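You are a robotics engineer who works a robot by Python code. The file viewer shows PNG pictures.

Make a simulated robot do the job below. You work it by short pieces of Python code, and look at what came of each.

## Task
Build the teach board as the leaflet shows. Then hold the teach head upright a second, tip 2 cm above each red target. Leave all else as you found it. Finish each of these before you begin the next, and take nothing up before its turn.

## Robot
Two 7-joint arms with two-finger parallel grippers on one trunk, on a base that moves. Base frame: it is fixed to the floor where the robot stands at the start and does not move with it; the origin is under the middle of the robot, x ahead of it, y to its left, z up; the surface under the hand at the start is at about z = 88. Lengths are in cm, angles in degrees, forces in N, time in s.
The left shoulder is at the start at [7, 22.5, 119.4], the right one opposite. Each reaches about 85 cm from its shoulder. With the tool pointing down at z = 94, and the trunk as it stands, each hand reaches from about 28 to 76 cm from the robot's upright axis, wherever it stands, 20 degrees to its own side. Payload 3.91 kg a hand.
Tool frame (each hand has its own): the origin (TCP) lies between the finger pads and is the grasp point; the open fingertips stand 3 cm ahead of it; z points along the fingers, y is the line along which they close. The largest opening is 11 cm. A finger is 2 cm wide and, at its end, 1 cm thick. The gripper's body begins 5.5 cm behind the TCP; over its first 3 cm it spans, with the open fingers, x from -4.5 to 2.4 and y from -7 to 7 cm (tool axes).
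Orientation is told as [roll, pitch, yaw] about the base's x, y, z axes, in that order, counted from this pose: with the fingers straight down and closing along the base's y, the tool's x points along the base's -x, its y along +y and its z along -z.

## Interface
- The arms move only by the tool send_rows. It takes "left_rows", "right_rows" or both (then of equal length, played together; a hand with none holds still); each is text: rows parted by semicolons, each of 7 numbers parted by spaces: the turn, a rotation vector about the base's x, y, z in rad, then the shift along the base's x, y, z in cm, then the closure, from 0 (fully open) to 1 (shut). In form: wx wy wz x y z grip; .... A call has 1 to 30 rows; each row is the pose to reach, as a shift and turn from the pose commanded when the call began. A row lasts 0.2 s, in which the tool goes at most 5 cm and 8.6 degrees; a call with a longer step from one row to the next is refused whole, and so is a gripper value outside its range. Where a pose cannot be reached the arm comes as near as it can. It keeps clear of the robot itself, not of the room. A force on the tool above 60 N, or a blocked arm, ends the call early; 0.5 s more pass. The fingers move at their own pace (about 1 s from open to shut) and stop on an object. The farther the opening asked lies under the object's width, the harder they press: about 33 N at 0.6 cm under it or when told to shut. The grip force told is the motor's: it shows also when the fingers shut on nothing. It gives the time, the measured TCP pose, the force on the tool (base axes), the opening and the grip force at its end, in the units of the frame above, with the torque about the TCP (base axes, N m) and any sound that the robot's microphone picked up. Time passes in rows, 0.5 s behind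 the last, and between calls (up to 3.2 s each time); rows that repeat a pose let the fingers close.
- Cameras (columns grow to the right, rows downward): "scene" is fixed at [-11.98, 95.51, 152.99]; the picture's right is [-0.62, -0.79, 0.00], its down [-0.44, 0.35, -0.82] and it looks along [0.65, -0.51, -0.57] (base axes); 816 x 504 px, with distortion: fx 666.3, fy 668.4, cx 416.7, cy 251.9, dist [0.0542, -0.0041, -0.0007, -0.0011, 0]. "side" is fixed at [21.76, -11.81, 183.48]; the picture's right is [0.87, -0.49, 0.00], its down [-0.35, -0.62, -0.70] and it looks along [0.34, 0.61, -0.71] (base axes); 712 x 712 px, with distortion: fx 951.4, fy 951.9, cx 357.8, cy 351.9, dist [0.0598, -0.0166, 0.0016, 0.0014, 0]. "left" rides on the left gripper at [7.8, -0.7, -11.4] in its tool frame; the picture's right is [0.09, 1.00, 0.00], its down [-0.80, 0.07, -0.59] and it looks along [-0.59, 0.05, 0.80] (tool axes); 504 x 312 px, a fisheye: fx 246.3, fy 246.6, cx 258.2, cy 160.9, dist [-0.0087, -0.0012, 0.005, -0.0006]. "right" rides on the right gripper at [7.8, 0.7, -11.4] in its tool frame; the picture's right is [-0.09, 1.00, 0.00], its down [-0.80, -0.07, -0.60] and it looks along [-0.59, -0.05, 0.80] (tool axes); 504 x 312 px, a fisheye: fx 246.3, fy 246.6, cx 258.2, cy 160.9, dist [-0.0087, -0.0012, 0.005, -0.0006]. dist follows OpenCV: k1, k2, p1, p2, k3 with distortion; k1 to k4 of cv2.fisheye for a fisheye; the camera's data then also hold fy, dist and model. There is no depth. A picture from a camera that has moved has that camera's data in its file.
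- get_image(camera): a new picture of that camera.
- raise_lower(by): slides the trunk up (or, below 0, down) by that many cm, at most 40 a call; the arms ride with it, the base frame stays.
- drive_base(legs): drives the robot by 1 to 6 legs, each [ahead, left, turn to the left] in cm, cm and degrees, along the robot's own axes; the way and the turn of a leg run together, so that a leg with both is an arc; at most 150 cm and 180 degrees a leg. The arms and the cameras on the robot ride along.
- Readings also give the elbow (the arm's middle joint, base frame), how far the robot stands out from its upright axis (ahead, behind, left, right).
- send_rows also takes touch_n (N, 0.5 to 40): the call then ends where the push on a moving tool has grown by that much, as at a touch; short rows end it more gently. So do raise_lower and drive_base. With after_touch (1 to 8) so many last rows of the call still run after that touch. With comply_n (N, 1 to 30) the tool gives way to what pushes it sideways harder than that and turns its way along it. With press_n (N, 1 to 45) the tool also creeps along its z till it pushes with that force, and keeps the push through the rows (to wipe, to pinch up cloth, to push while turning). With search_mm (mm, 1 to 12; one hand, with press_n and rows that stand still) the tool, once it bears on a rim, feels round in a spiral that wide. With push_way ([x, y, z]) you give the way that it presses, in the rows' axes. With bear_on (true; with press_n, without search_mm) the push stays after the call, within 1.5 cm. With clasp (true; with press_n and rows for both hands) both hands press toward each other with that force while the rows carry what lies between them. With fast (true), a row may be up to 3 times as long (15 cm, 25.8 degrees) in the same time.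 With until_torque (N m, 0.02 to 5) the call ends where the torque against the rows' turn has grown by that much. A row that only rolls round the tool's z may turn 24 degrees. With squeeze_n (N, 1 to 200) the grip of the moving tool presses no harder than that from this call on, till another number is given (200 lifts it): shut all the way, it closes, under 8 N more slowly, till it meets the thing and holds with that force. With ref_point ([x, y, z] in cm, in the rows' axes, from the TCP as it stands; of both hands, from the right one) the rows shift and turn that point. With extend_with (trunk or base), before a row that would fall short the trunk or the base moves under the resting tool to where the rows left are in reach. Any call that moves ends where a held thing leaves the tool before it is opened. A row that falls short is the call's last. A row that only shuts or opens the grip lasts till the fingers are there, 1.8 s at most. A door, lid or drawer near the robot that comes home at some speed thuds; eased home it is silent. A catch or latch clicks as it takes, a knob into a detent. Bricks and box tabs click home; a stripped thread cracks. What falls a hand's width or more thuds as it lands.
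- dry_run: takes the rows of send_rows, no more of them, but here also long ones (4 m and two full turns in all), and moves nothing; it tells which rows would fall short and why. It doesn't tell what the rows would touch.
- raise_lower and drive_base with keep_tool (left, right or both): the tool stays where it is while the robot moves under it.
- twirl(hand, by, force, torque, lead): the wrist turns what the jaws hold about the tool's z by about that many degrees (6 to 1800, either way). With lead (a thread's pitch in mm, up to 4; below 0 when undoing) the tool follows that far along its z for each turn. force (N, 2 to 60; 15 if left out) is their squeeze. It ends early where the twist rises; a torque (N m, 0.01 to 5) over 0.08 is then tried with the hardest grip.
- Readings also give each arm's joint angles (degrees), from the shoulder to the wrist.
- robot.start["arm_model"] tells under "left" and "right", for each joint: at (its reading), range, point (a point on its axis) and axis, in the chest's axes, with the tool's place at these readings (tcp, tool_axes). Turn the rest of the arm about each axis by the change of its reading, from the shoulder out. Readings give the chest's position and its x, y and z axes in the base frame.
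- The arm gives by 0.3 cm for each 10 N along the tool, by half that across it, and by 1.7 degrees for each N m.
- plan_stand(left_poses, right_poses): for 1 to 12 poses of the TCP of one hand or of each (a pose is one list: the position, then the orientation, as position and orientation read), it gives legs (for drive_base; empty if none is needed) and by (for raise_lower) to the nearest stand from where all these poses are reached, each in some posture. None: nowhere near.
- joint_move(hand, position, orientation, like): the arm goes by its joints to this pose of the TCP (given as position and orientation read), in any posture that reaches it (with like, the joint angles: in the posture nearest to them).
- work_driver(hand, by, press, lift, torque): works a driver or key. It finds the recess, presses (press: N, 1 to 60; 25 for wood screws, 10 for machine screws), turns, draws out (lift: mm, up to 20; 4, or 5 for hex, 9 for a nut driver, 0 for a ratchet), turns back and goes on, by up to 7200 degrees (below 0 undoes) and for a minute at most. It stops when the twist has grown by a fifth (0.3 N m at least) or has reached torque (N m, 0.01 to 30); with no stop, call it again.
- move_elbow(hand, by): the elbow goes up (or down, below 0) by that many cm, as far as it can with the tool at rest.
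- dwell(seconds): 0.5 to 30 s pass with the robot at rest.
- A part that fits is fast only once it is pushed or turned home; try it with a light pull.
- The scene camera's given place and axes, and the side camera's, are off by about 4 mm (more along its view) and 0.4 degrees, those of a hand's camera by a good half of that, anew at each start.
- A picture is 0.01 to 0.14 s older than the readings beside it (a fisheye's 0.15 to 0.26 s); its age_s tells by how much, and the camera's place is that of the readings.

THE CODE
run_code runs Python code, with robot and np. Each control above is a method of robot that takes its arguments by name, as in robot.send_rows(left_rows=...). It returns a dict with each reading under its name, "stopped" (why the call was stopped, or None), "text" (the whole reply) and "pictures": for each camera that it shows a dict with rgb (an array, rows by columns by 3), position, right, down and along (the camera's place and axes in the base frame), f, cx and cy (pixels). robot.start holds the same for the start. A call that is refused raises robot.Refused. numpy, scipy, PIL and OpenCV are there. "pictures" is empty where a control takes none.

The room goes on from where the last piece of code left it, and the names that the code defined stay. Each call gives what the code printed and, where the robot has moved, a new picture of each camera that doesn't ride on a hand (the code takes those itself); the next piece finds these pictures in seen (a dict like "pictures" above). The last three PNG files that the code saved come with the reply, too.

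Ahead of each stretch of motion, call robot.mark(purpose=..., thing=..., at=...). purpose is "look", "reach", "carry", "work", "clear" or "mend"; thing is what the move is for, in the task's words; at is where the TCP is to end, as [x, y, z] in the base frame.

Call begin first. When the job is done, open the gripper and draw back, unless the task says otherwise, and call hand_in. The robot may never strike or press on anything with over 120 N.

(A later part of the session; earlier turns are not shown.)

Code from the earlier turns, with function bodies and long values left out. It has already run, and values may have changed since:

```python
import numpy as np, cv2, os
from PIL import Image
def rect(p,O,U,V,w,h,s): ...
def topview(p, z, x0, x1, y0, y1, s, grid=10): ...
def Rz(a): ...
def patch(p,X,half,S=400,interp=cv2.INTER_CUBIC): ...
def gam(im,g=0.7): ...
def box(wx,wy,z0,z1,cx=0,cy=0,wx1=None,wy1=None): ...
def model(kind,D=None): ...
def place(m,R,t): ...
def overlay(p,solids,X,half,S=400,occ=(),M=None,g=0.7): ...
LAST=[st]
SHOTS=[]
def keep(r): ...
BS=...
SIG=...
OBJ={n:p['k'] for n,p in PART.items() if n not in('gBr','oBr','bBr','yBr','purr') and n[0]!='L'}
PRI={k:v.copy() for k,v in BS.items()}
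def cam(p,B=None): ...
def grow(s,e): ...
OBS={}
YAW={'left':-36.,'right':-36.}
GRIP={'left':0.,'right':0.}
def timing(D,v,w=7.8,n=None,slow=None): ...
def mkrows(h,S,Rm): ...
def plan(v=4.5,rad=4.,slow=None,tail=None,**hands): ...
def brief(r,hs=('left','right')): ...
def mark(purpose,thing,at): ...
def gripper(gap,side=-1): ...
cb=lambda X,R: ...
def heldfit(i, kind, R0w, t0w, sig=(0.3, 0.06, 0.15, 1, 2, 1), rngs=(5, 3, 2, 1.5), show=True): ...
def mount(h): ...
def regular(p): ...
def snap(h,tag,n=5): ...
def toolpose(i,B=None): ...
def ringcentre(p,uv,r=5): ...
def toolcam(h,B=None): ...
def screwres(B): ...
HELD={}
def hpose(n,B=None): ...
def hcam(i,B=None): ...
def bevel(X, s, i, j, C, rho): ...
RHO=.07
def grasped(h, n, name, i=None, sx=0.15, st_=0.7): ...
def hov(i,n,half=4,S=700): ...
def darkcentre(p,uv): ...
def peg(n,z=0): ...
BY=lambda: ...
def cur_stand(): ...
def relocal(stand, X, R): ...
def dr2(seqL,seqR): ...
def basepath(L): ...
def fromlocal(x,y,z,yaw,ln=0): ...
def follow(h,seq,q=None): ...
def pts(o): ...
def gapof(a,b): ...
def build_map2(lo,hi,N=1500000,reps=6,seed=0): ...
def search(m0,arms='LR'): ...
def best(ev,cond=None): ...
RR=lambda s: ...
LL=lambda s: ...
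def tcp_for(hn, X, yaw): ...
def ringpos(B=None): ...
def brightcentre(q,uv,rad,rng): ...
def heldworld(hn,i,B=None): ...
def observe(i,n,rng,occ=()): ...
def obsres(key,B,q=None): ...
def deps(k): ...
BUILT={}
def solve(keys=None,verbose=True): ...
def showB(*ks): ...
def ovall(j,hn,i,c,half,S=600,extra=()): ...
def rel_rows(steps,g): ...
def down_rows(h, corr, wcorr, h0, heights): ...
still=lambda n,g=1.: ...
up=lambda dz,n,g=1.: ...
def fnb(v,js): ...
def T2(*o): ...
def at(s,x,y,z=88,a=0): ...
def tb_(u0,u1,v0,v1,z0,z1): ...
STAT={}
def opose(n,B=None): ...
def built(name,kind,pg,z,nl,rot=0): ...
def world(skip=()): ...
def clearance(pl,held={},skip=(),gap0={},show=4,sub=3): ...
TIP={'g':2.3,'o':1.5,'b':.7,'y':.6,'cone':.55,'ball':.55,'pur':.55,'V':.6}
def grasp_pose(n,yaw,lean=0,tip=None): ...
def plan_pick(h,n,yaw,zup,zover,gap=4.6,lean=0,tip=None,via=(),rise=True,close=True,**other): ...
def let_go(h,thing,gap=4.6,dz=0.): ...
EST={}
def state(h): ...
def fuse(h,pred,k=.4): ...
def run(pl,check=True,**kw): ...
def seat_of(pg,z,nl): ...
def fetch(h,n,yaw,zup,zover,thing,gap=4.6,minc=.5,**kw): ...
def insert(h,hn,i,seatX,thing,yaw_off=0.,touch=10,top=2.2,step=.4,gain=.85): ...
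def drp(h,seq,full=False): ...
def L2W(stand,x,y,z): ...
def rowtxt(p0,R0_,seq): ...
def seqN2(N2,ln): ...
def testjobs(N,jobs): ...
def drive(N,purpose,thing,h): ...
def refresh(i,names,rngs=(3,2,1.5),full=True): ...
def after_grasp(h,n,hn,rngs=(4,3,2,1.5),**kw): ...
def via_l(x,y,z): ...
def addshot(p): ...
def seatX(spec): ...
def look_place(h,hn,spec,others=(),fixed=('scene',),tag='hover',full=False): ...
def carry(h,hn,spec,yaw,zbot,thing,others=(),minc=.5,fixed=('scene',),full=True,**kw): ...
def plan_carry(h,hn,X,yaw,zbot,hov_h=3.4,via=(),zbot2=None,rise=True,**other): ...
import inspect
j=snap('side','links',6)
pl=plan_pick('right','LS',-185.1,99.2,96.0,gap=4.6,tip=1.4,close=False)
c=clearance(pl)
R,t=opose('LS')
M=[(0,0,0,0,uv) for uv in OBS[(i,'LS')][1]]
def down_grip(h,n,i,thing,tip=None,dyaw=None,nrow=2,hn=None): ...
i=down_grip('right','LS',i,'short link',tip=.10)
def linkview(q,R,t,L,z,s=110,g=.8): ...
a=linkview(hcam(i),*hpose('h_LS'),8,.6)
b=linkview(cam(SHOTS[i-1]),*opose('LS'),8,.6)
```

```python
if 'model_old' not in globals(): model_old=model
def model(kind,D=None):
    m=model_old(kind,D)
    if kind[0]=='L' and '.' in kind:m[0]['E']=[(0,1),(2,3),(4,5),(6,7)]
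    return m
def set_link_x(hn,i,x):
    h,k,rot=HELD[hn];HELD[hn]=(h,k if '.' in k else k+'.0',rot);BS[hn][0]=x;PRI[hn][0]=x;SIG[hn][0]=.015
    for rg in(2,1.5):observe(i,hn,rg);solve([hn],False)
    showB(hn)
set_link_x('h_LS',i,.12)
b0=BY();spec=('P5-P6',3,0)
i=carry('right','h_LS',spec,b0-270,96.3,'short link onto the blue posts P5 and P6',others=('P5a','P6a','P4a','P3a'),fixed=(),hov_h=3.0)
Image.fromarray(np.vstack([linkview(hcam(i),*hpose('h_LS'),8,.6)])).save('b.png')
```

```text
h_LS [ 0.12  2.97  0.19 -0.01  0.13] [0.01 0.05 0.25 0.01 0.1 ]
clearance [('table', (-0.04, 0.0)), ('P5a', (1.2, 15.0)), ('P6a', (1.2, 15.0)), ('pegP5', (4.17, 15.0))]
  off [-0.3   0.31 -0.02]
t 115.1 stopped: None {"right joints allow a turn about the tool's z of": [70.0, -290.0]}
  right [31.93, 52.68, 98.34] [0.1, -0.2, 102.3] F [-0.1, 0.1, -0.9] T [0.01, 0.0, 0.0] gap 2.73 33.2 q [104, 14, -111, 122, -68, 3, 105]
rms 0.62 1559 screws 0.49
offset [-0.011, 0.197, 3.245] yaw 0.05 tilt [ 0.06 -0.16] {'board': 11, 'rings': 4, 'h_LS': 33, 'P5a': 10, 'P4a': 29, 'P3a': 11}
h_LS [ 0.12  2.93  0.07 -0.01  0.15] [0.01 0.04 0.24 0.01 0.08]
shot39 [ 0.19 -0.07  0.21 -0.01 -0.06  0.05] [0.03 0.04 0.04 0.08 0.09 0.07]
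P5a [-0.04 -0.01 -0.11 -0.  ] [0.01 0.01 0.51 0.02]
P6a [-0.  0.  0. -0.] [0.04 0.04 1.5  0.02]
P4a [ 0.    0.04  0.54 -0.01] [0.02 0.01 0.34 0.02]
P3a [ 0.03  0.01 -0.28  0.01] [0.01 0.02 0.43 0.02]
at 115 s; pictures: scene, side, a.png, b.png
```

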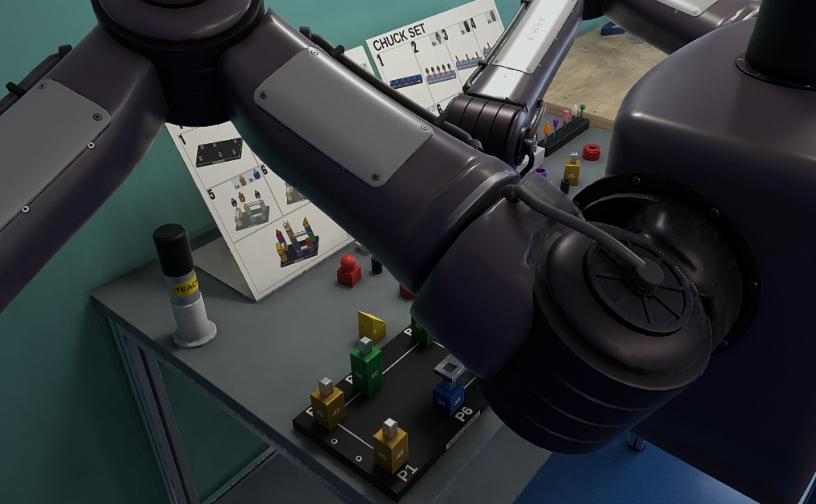

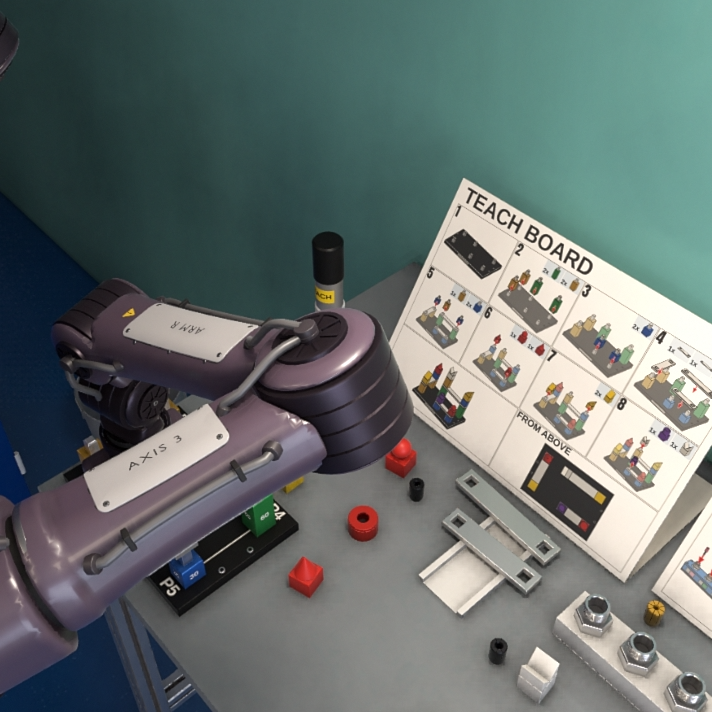

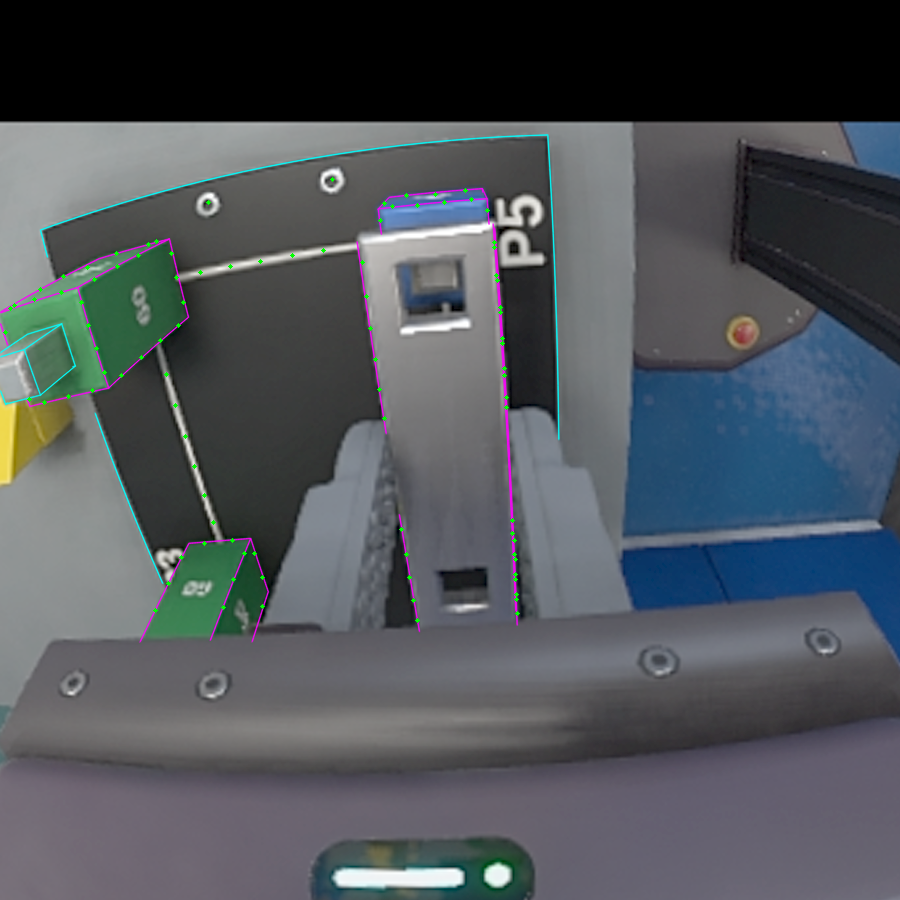

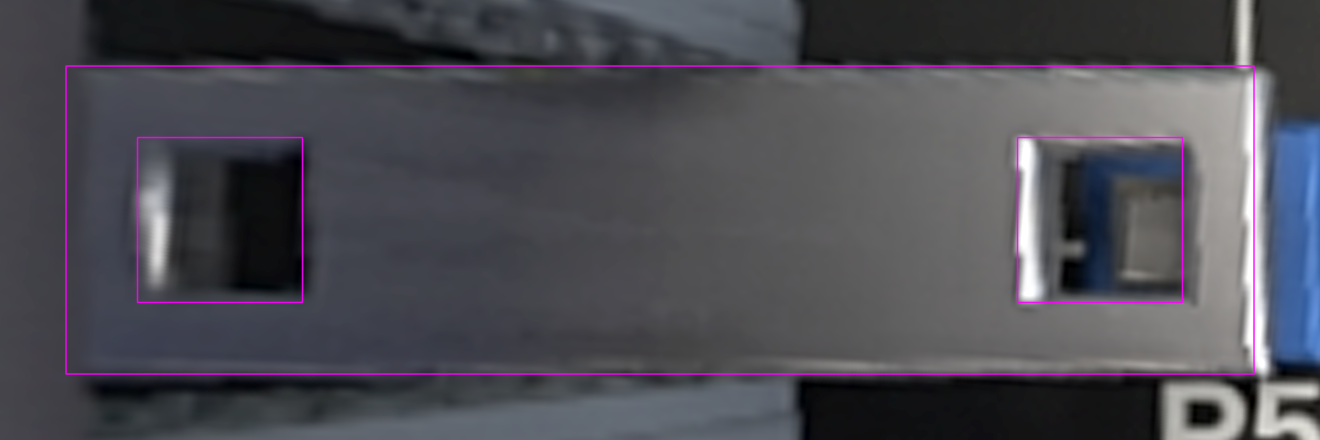

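```python
BS['h_LS'][0]=PRI['h_LS'][0]=.16
d=insert('right','h_LS',i,seatX(spec),'short link onto the blue posts P5 and P6')
k=snap('right','LS seated');Image.fromarray(hov(k,'h_LS',7.5,900)).save('b.png')
```

```text
t 117.5 stopped in row 9 (right hand): F [0.3, 0.6, 1.3] T [0.11, 0.01, -0.07] gap 2.73 {}
from seat [0.01 0.06 0.27]
at 117 s; pictures: scene, side, b.png
```

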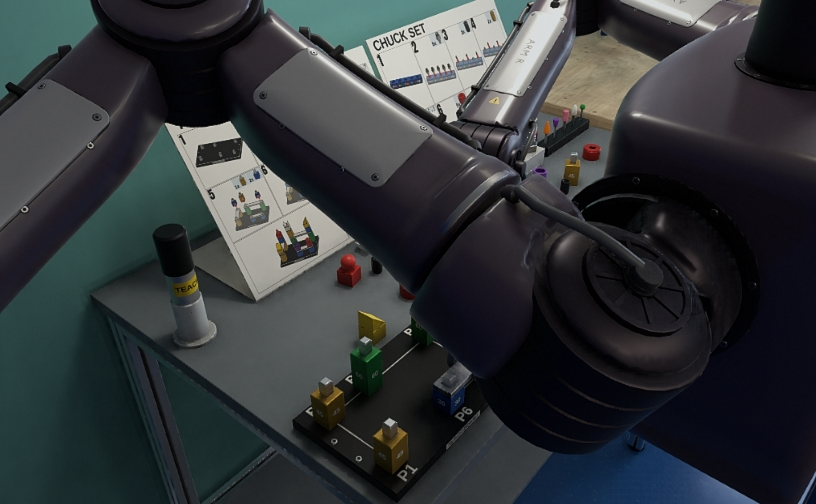

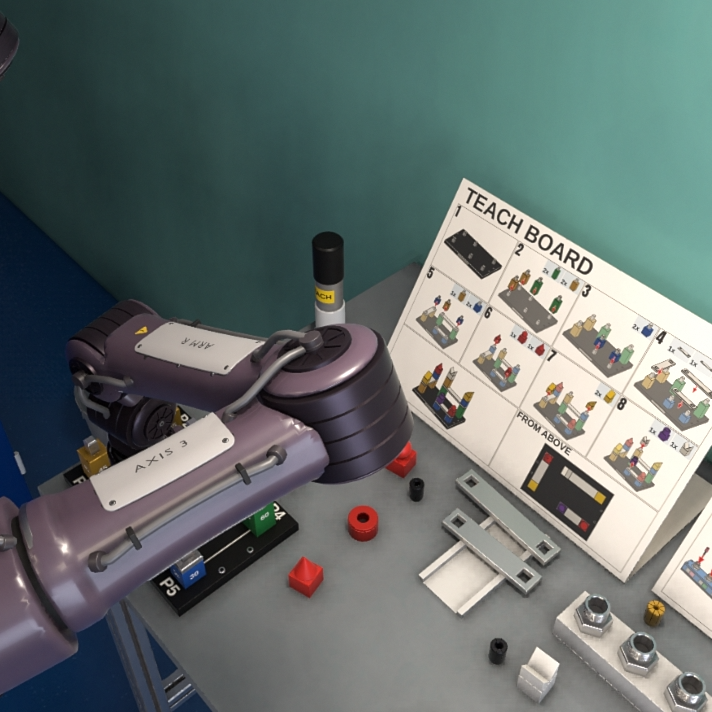

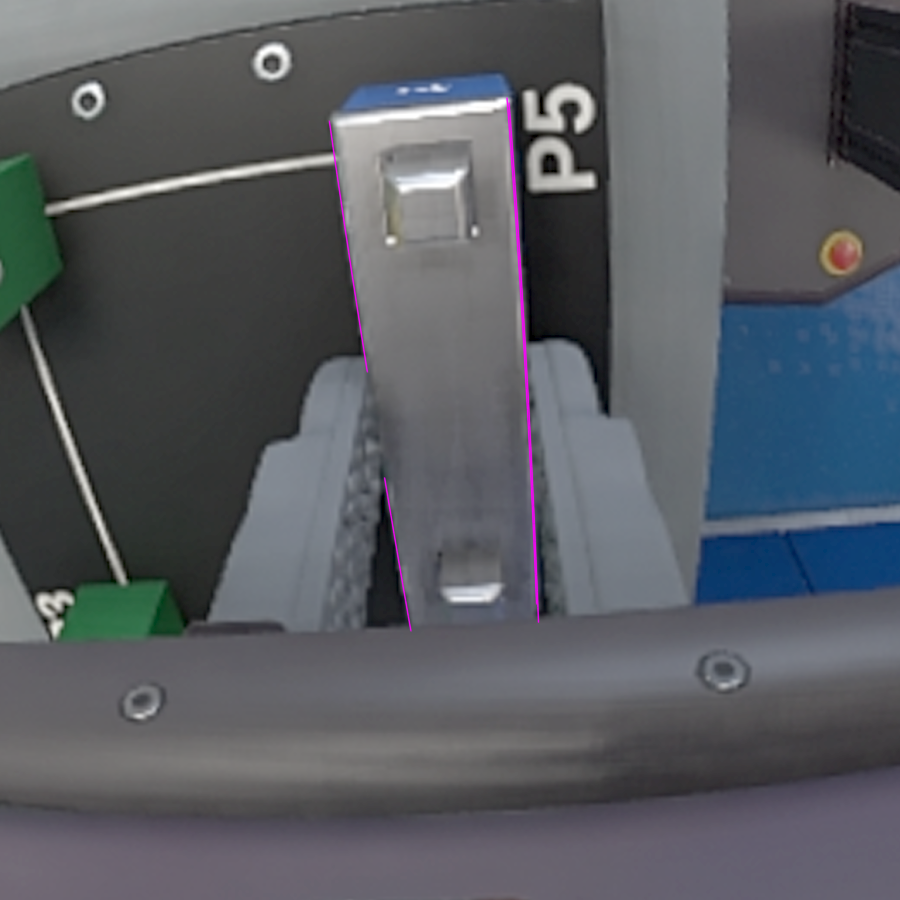

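```python
SHOTS[k]['held']='h_LS'
oc=lambda n:[s for m in BUILT if m!=n for s in place(model(OBJ[m]),*opose(m))]
def seated_check(k,hn,spec,others,cams=('scene','side'),half=7):
    SHOTS[k]['held']=hn
    for rg in(4,3,2,1.5):
        for n in('board','rings')+tuple(others):observe(k,n,rg,[grow(s,.05) for s in oc(n)])
        solve(['shot%d'%k],False)
    R,t=heldworld(hn,k);Rb,tb=opose('board');print('offset',np.round(Rb.T@(t-seatX(spec)),3),{n:len(OBS[(k,n)][0]) for n in('board','rings')+tuple(others) if (k,n) in OBS});showB('shot%d'%k)
    ims=[]
    for c in cams:
        j=snap(c,'seated',5);q=cam(SHOTS[j]);im,T=patch(q,t,half,800);ims.append(gam(im,.6))
    Image.fromarray(np.hstack(ims)).save('a.png')
seated_check(k,'h_LS',spec,('P5a','P4a','P3a'))
print(LAST[0]['right_position'],[robot.get_image(camera='right').get('right_position') for _ in range(2)])
```

```text
offset [0.035 0.025 0.178] {'board': 12, 'rings': 4, 'P5a': 6, 'P4a': 33, 'P3a': 6}
shot40 [-0.01  0.02 -0.01 -0.11  0.04  0.1 ] [0.02 0.01 0.03 0.07 0.09 0.05]
[32.21, 52.48, 95.55] [None, None]
at 117 s; pictures: a.png
```

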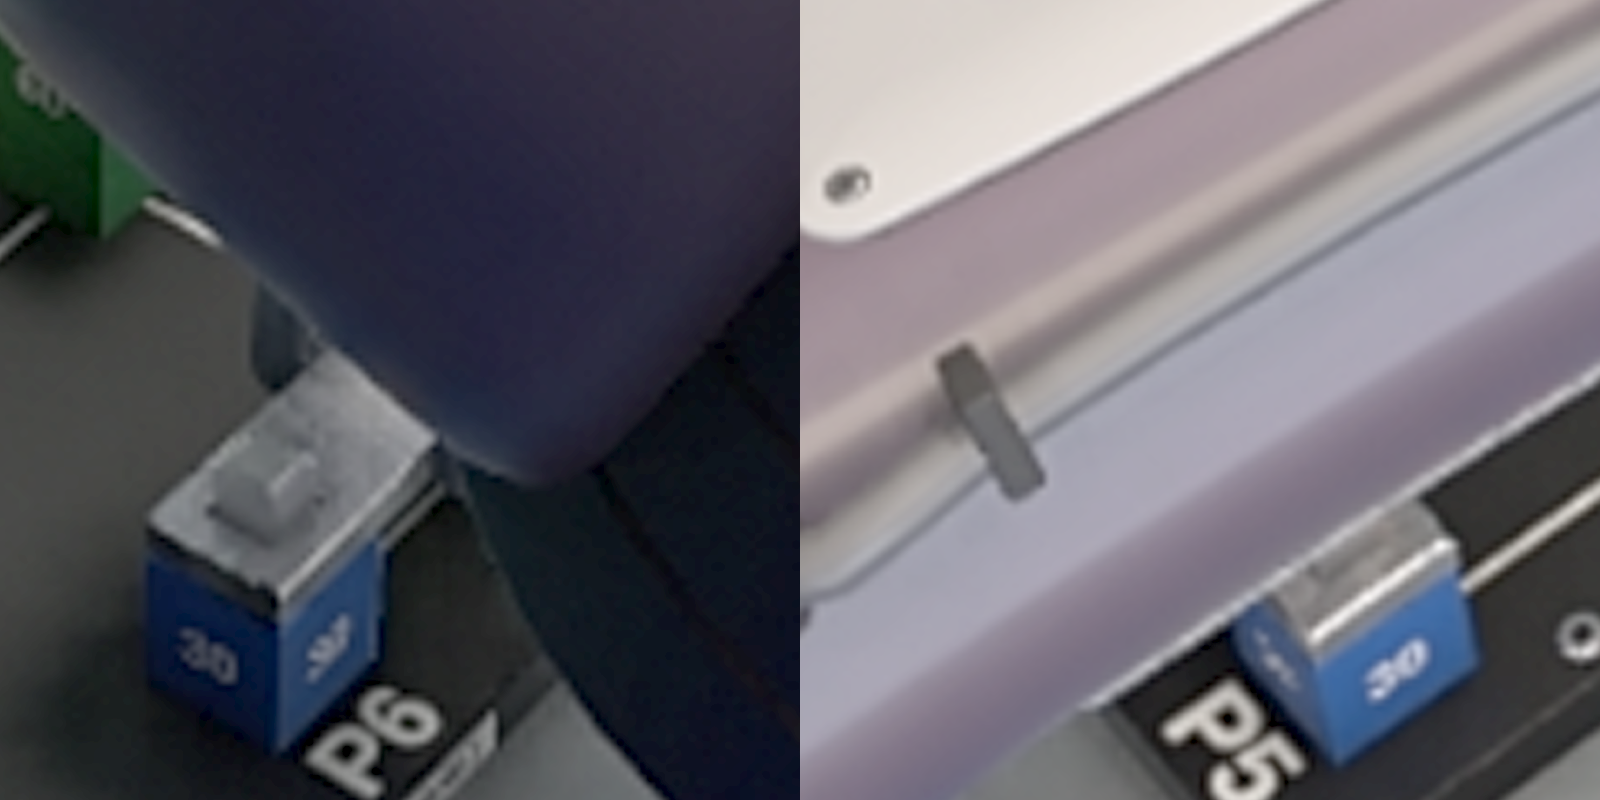

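```python
let_go('right','short link on P5 and P6',4.2)
built('LSb','L8','P5-P6',3,0,90)
k=snap('right','LS released');
R,t=opose('LSb');Image.fromarray(overlay(cam(SHOTS[k]),place(model('L8'),R,t),t,7.5,900,g=.7)).save('b.png')
# rack in the side picture
q=cam(SHOTS[j]);Image.fromarray(topview(q,89.0,52,80,22,50,36,grid=2)).save('a.png')
```

```text
t 118.4 stopped: None {'left_mean force': [0.11, 0.13, 0.19], 'right_mean force': [0.46, 0.0, 1.07], "right joints allow a turn about the tool's z of": [70.0, -290.0]}
  right [32.2, 52.46, 95.61] [0.2, -0.2, 102.3] F [0.0, 0.2, 0.2] T [-0.01, -0.02, 0.0] gap 4.2 0.1 q [101, 13, -114, 120, -66, -1, 103]
at 118 s; pictures: scene, side, b.png, a.png
```

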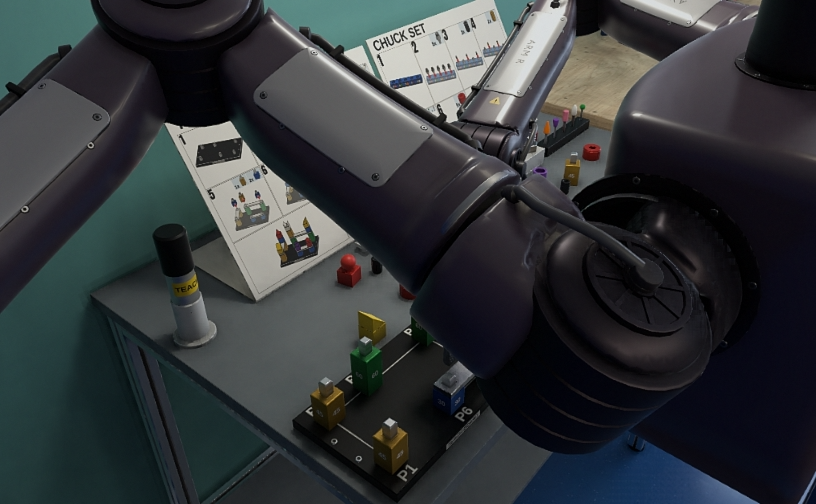

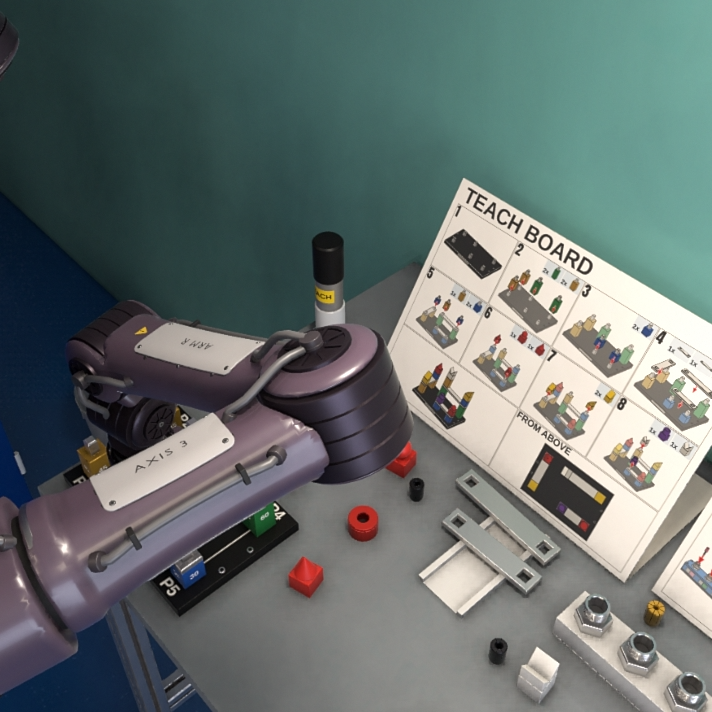

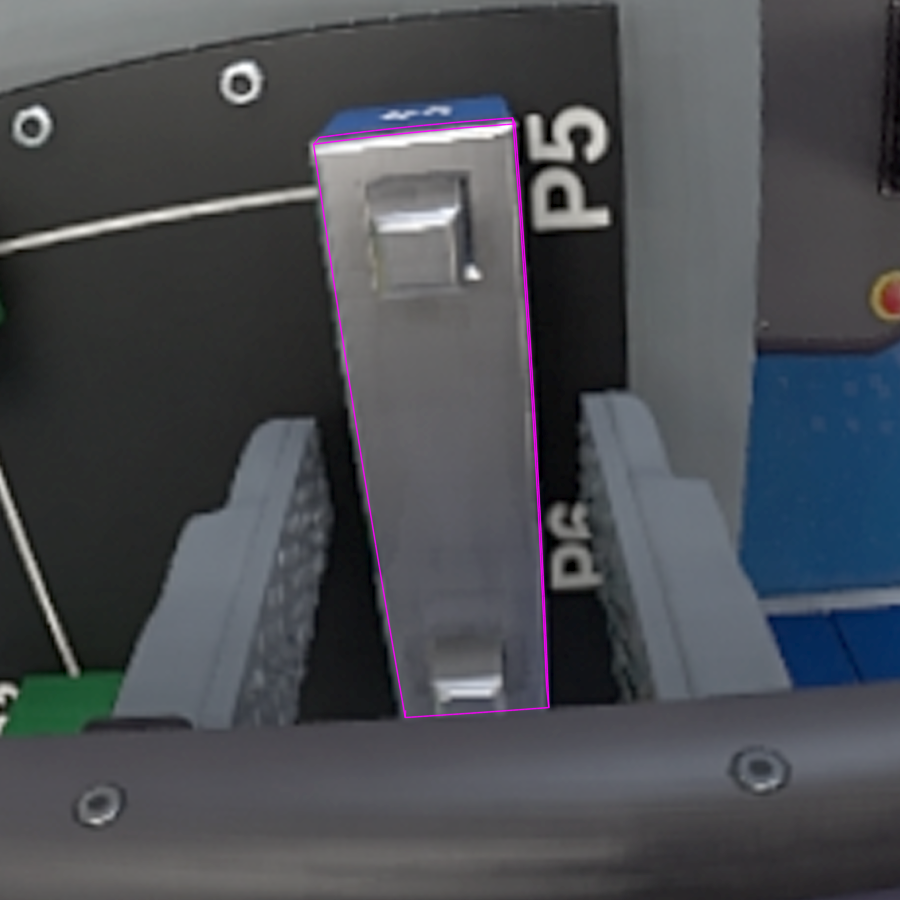

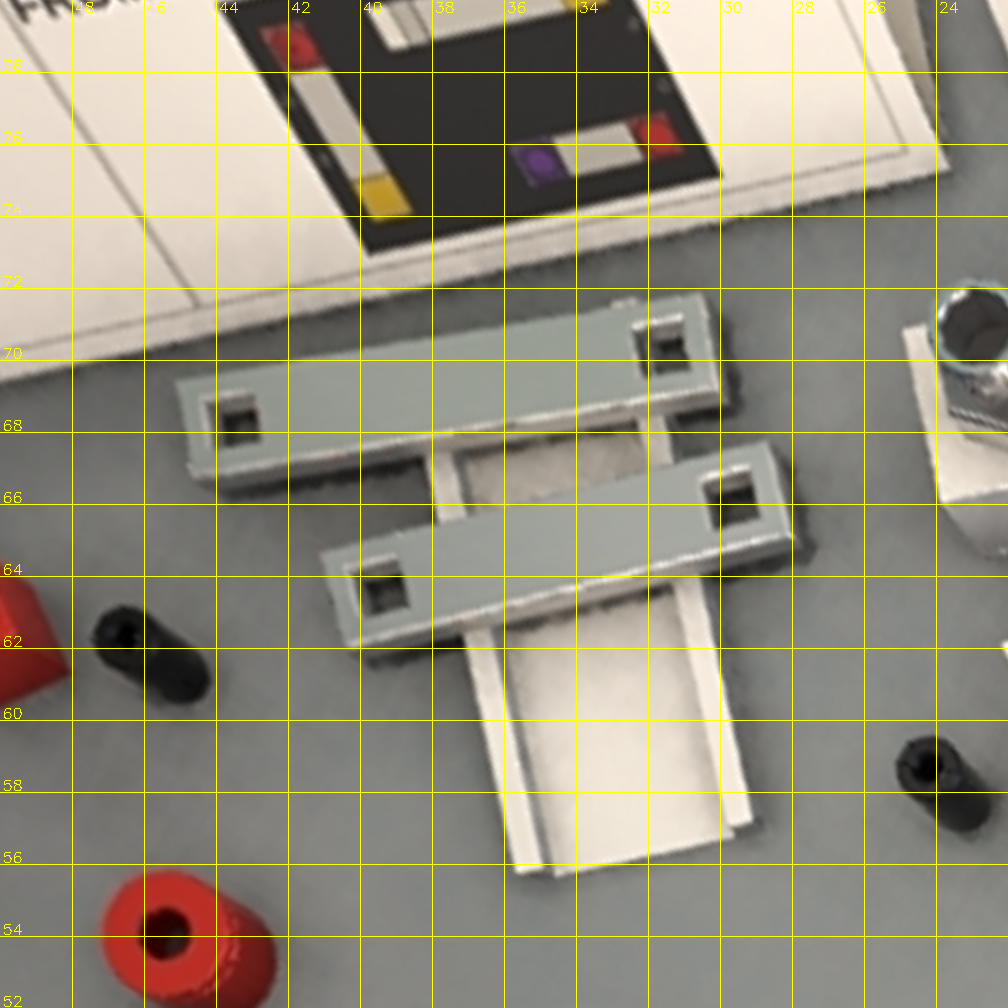

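```python
def rail(a,b):
    a=np.array(a);b=np.array(b);d=b-a;return place([box(np.linalg.norm(d),.8,0,1.0)],Rz(np.degrees(np.arctan2(d[1],d[0]))),np.r_[(a+b)/2,87.9])[0]
STAT['rackL']=rail((55.8,35.3),(70.2,38.3));STAT['rackR']=rail((57.2,29.5),(71.5,32.6))
pl=plan_pick('right','LM',-255.7,102.3,97.0,gap=3.9,tip=1.6,close=False);c=clearance(pl,show=6);print(pl['n'],pl['G'])
assert min(v[0] for k,v in c.items() if k not in('table','LSb'))>.5
mark('reach','middle link',grasp_pose('LM',-255.7));run(pl)
i=snap('right','LM hover');refresh(i,['LM','LL']);showB('LM','LL','shot%d'%i,'zt','lt')
print(toolpose(i)[0],LAST[0]['right_position'],pl['G'])
R,t=opose('LM');M=[(0,0,0,0,uv) for n in('LM','LL') for uv in OBS[(i,n)][1]]
Image.fromarray(overlay(cam(SHOTS[i]),place(model('L10'),R,t)+place(model('L12'),*opose('LL')),t,10,1000,M=M,g=.7)).save('a.png')
Image.fromarray(linkview(cam(SHOTS[i]),R,t,10,.6,100)).save('b.png')
```

```text
clearance [('LSb', (0.69, 0.0)), ('P4a', (0.82, 5.0)), ('LM', (1.0, 15.0)), ('LL', (1.0, 15.0)), ('P6a', (1.43, 1.0)), ('rackL', (1.55, 15.0))]
15 [64.62254713 34.34835282 93.44942712]
  off [ 0.13 -0.15 -0.03]
t 122.0 stopped: None {"right joints allow a turn about the tool's z of": [150.0, -220.0]}
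  right [64.75, 34.2, 93.42] [-0.2, 0.0, 104.1] F [-0.7, 0.1, -0.8] T [-0.01, -0.02, 0.02] gap 4.01 0.0 q [96, 28, -124, 63, -64, 18, 35]
rms 0.63 1698 screws 0.48
LM [ 64.7   34.49 104.4    1.16] [0.06 0.07 0.15 0.09]
LL [69.08 37.46 99.43  1.08] [0.07 0.07 0.22 0.1 ]
shot44 [-0.04 -0.07 -0.08 -0.04 -0.    0.01] [0.06 0.06 0.07 0.1  0.1  0.1 ]
zt [87.89] [0.04]
lt [0.65] [0.1]
[64.64882518 34.17094427 93.37267757] [64.75, 34.2, 93.42] [64.62254713 34.34835282 93.44942712]
at 122 s; pictures: scene, side, a.png, b.png
```

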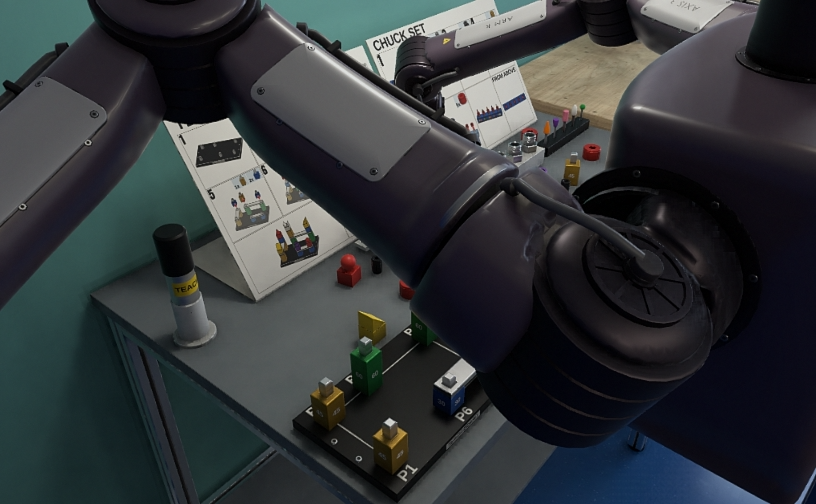

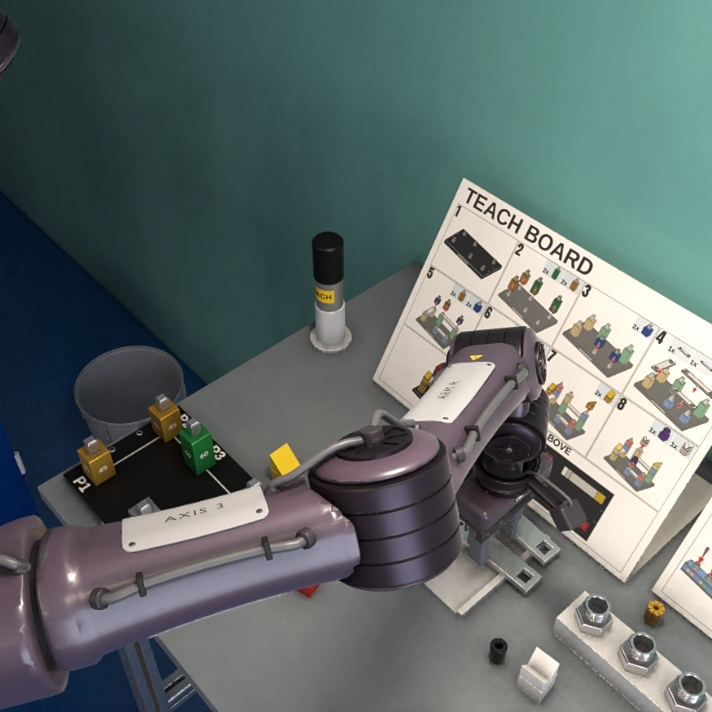

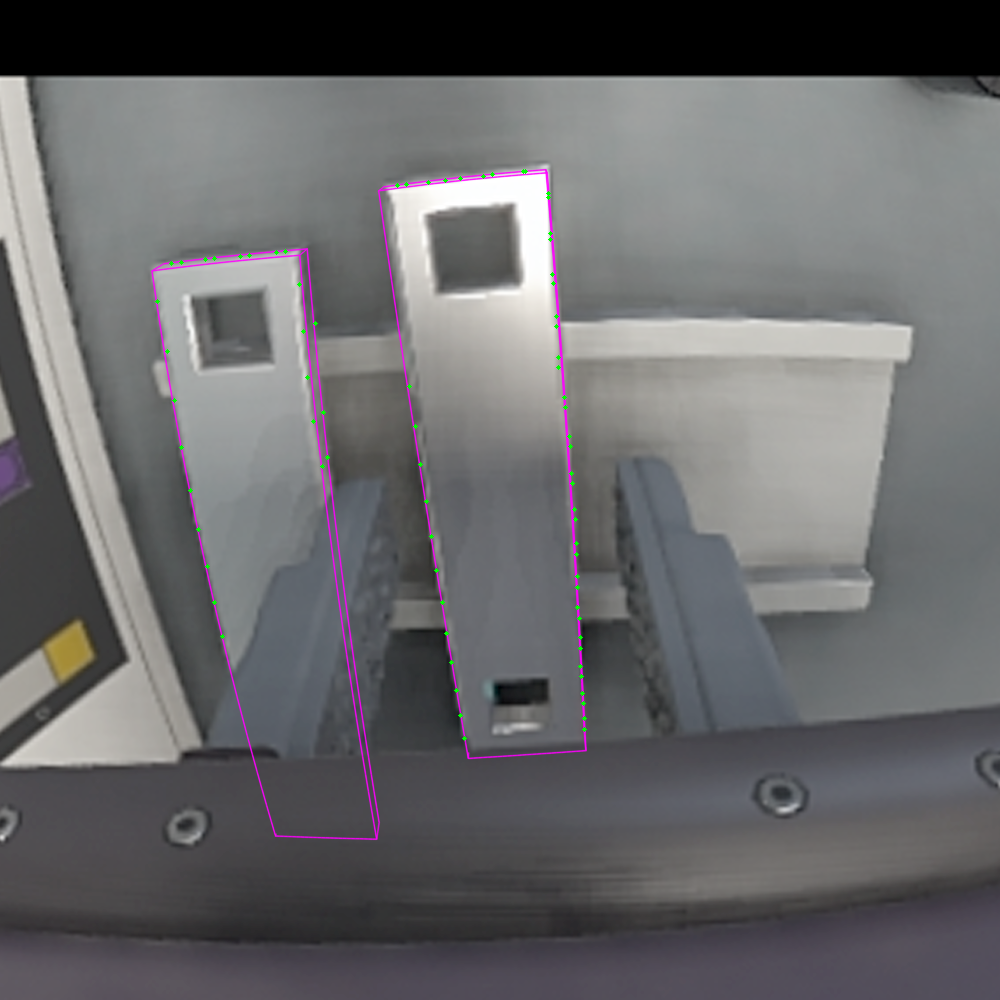

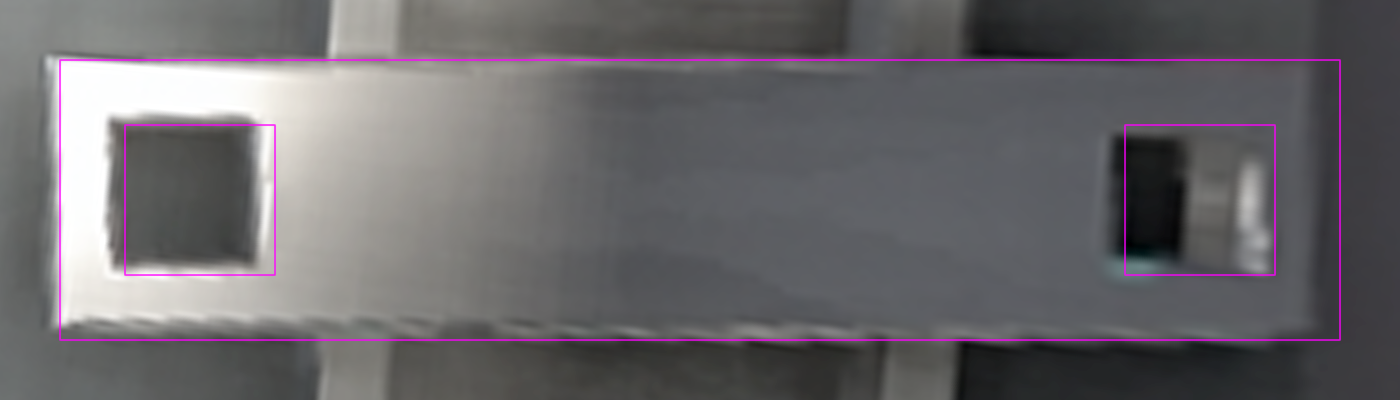

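```python
BS['LM'][:2]-=.13*Rz(BS['LM'][2])[:2,0]
i=down_grip('right','LM',i,'middle link',tip=-.3)
Image.fromarray(linkview(hcam(i),*hpose('h_LM'),10,.6,100)).save('a.png')
```

```text
move [ 0.08  0.2  -1.63] turn 0.33
t 124.1 stopped: None {"right joints allow a turn about the tool's z of": [150.0, -220.0]}
  right [64.8, 34.52, 91.66] [-0.1, 0.0, 104.6] F [0.3, 0.3, -0.3] T [-0.01, 0.02, -0.04] gap 2.69 32.6 q [94, 26, -124, 60, -62, 18, 34]
h_LM start [0.13 2.66 0.02 0.   0.  ] y was 0.08 rot 360
h_LM [-0.1   2.69 -0.17 -0.01  0.17] [0.01 0.05 0.24 0.01 0.09]
at 124 s; pictures: scene, side, b.png, a.png
```

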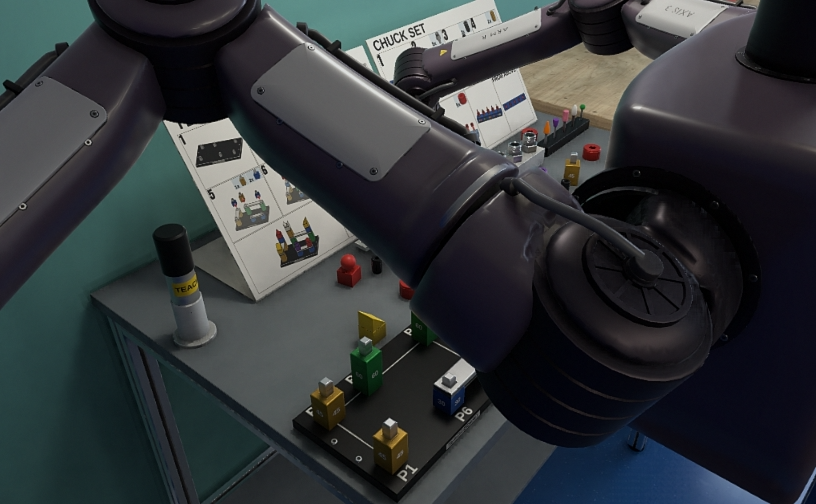

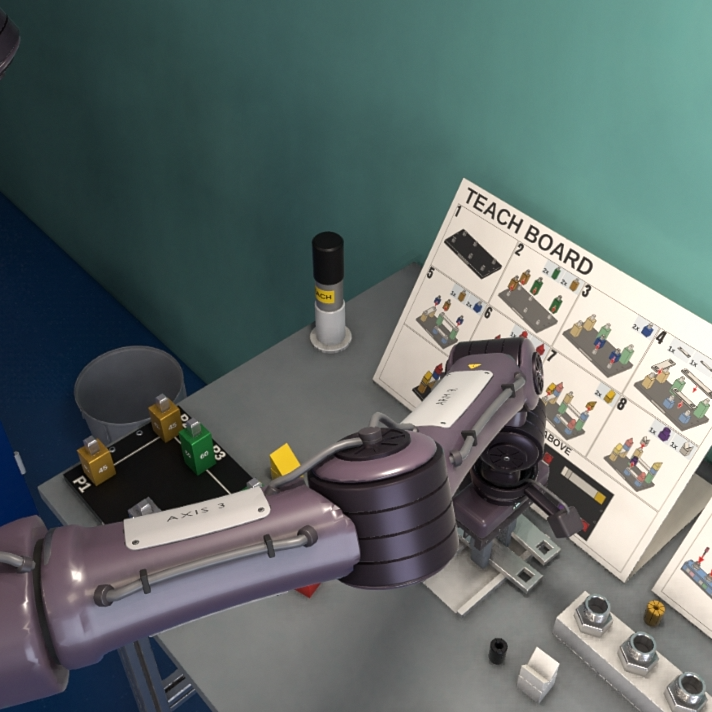

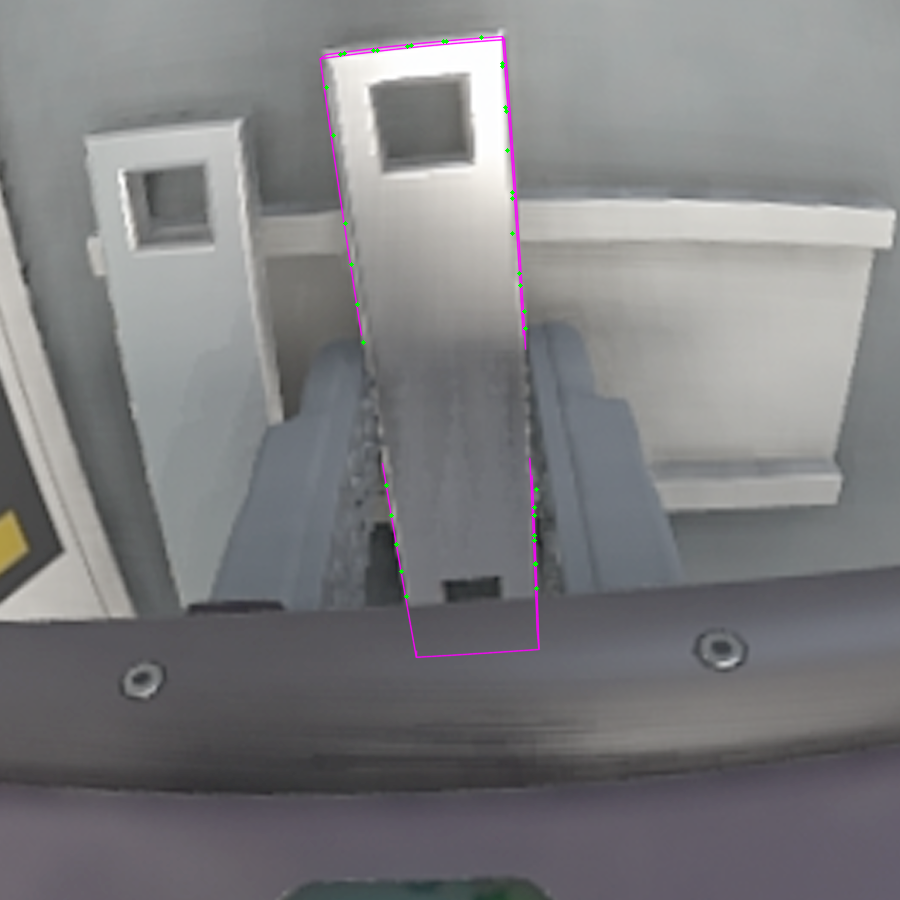

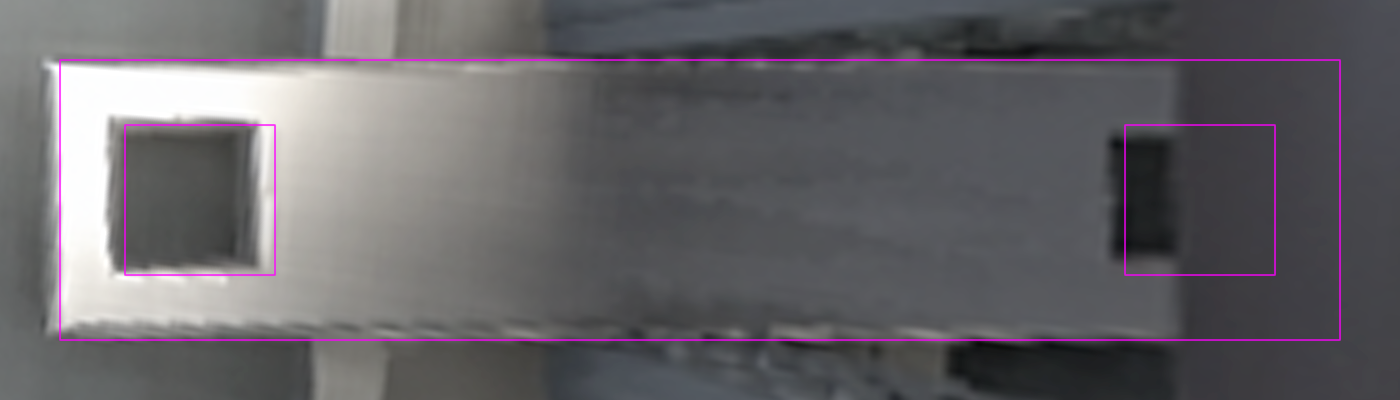

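```python
set_link_x('h_LM',i,.03)
spec=('P1-P2',4.5,0,('P1a','P2a'))
i=carry('right','h_LM',spec,b0-180,98.8,'middle link onto the ochre posts P1 and P2',others=('P1a','P2a','P3a'),fixed=(),hov_h=3.0)
j=snap('scene','LM hover',5);q=cam(SHOTS[j]);R,t=heldworld('h_LM',i)
Image.fromarray(np.vstack([linkview(hcam(i),*hpose('h_LM'),10,.6,100),linkview(q,R,t,10,.6,100,.6)])).save('b.png')
```

```text
h_LM [ 0.03  2.7  -0.13 -0.02  0.26] [0.01 0.05 0.24 0.01 0.09]
clearance [('rackR', (0.11, 0.0)), ('rackL', (0.12, 0.0)), ('table', (0.72, 0.0)), ('LL', (0.89, 1.0))]
Traceback (most recent call last):
  File "code91", line 3, in <module>
    i=carry('right','h_LM',spec,b0-180,98.8,'middle link onto the ochre posts P1 and P2',others=('P1a','P2a','P3a'),fixed=(),hov_h=3.0)
  File "code77", line 23, in carry
    if min(v[0] for k,v in c.items() if k!='table')<minc: raise RuntimeError('tight')
                                                          ^^^^^^^^^^^^^^^^^^^^^^^^^^^
RuntimeError: tight
at 124 s; pictures: none, as the robot has not moved
```

```python
def carry(h,hn,spec,yaw,zbot,thing,others=(),minc=.5,fixed=('scene',),full=True,**kw):
    pl=plan_carry(h,hn,seatX(spec),yaw,zbot,**kw);c=clearance(pl,{h:hn},show=7)
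    if min(v[0] for k,v in c.items() if k!='table' and not(k[:4]=='rack' and v[1]==0))<minc: raise RuntimeError('tight')
    mark('carry',thing,pl['H']);run(pl);return look_place(h,hn,spec,others,fixed=fixed,full=full)
i=carry('right','h_LM',spec,b0-180,98.8,'middle link onto the ochre posts P1 and P2',others=('P1a','P2a','P3a'),fixed=(),hov_h=3.0)
j=snap('scene','LM hover',5);q=cam(SHOTS[j]);R,t=heldworld('h_LM',i)
Image.fromarray(np.vstack([linkview(hcam(i),*hpose('h_LM'),10,.6,100),linkview(q,R,t,10,.6,100,.6)])).save('b.png')
```

```text
clearance [('rackR', (0.11, 0.0)), ('rackL', (0.12, 0.0)), ('table', (0.72, 0.0)), ('LL', (0.89, 1.0)), ('P2a', (1.2, 17.0)), ('P1a', (1.21, 17.0)), ('P4a', (1.69, 10.3))]
  off [0.2  0.03 0.02]
t 128.7 stopped: None {"right joints allow a turn about the tool's z of": [170.0, -80.0]}
  right [34.05, 67.99, 99.58] [0.1, 0.0, -167.7] F [0.1, 0.4, -0.9] T [0.0, -0.06, -0.04] gap 2.69 32.9 q [106, -13, -110, 89, -66, 16, 12]
rms 0.65 1803 screws 0.49
offset [0.015, -0.038, 2.937] yaw 0.03 tilt [ 0.18 -0.07] {'board': 11, 'rings': 2, 'h_LM': 32, 'P2a': 8, 'P3a': 18}
h_LM [ 0.03  2.7  -0.19 -0.    0.11] [0.01 0.04 0.23 0.01 0.08]
shot46 [-0.15 -0.02 -0.08  0.13 -0.05  0.03] [0.04 0.04 0.05 0.08 0.09 0.06]
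P1a [-0.01 -0.06 -0.42 -0.01] [0.02 0.01 0.54 0.02]
P2a [-0.01  0.   -0.12  0.  ] [0.01 0.02 0.55 0.02]
P3a [ 0.05  0.03  0.09 -0.  ] [0.01 0.01 0.37 0.01]
at 129 s; pictures: scene, side, a.png, b.png
```

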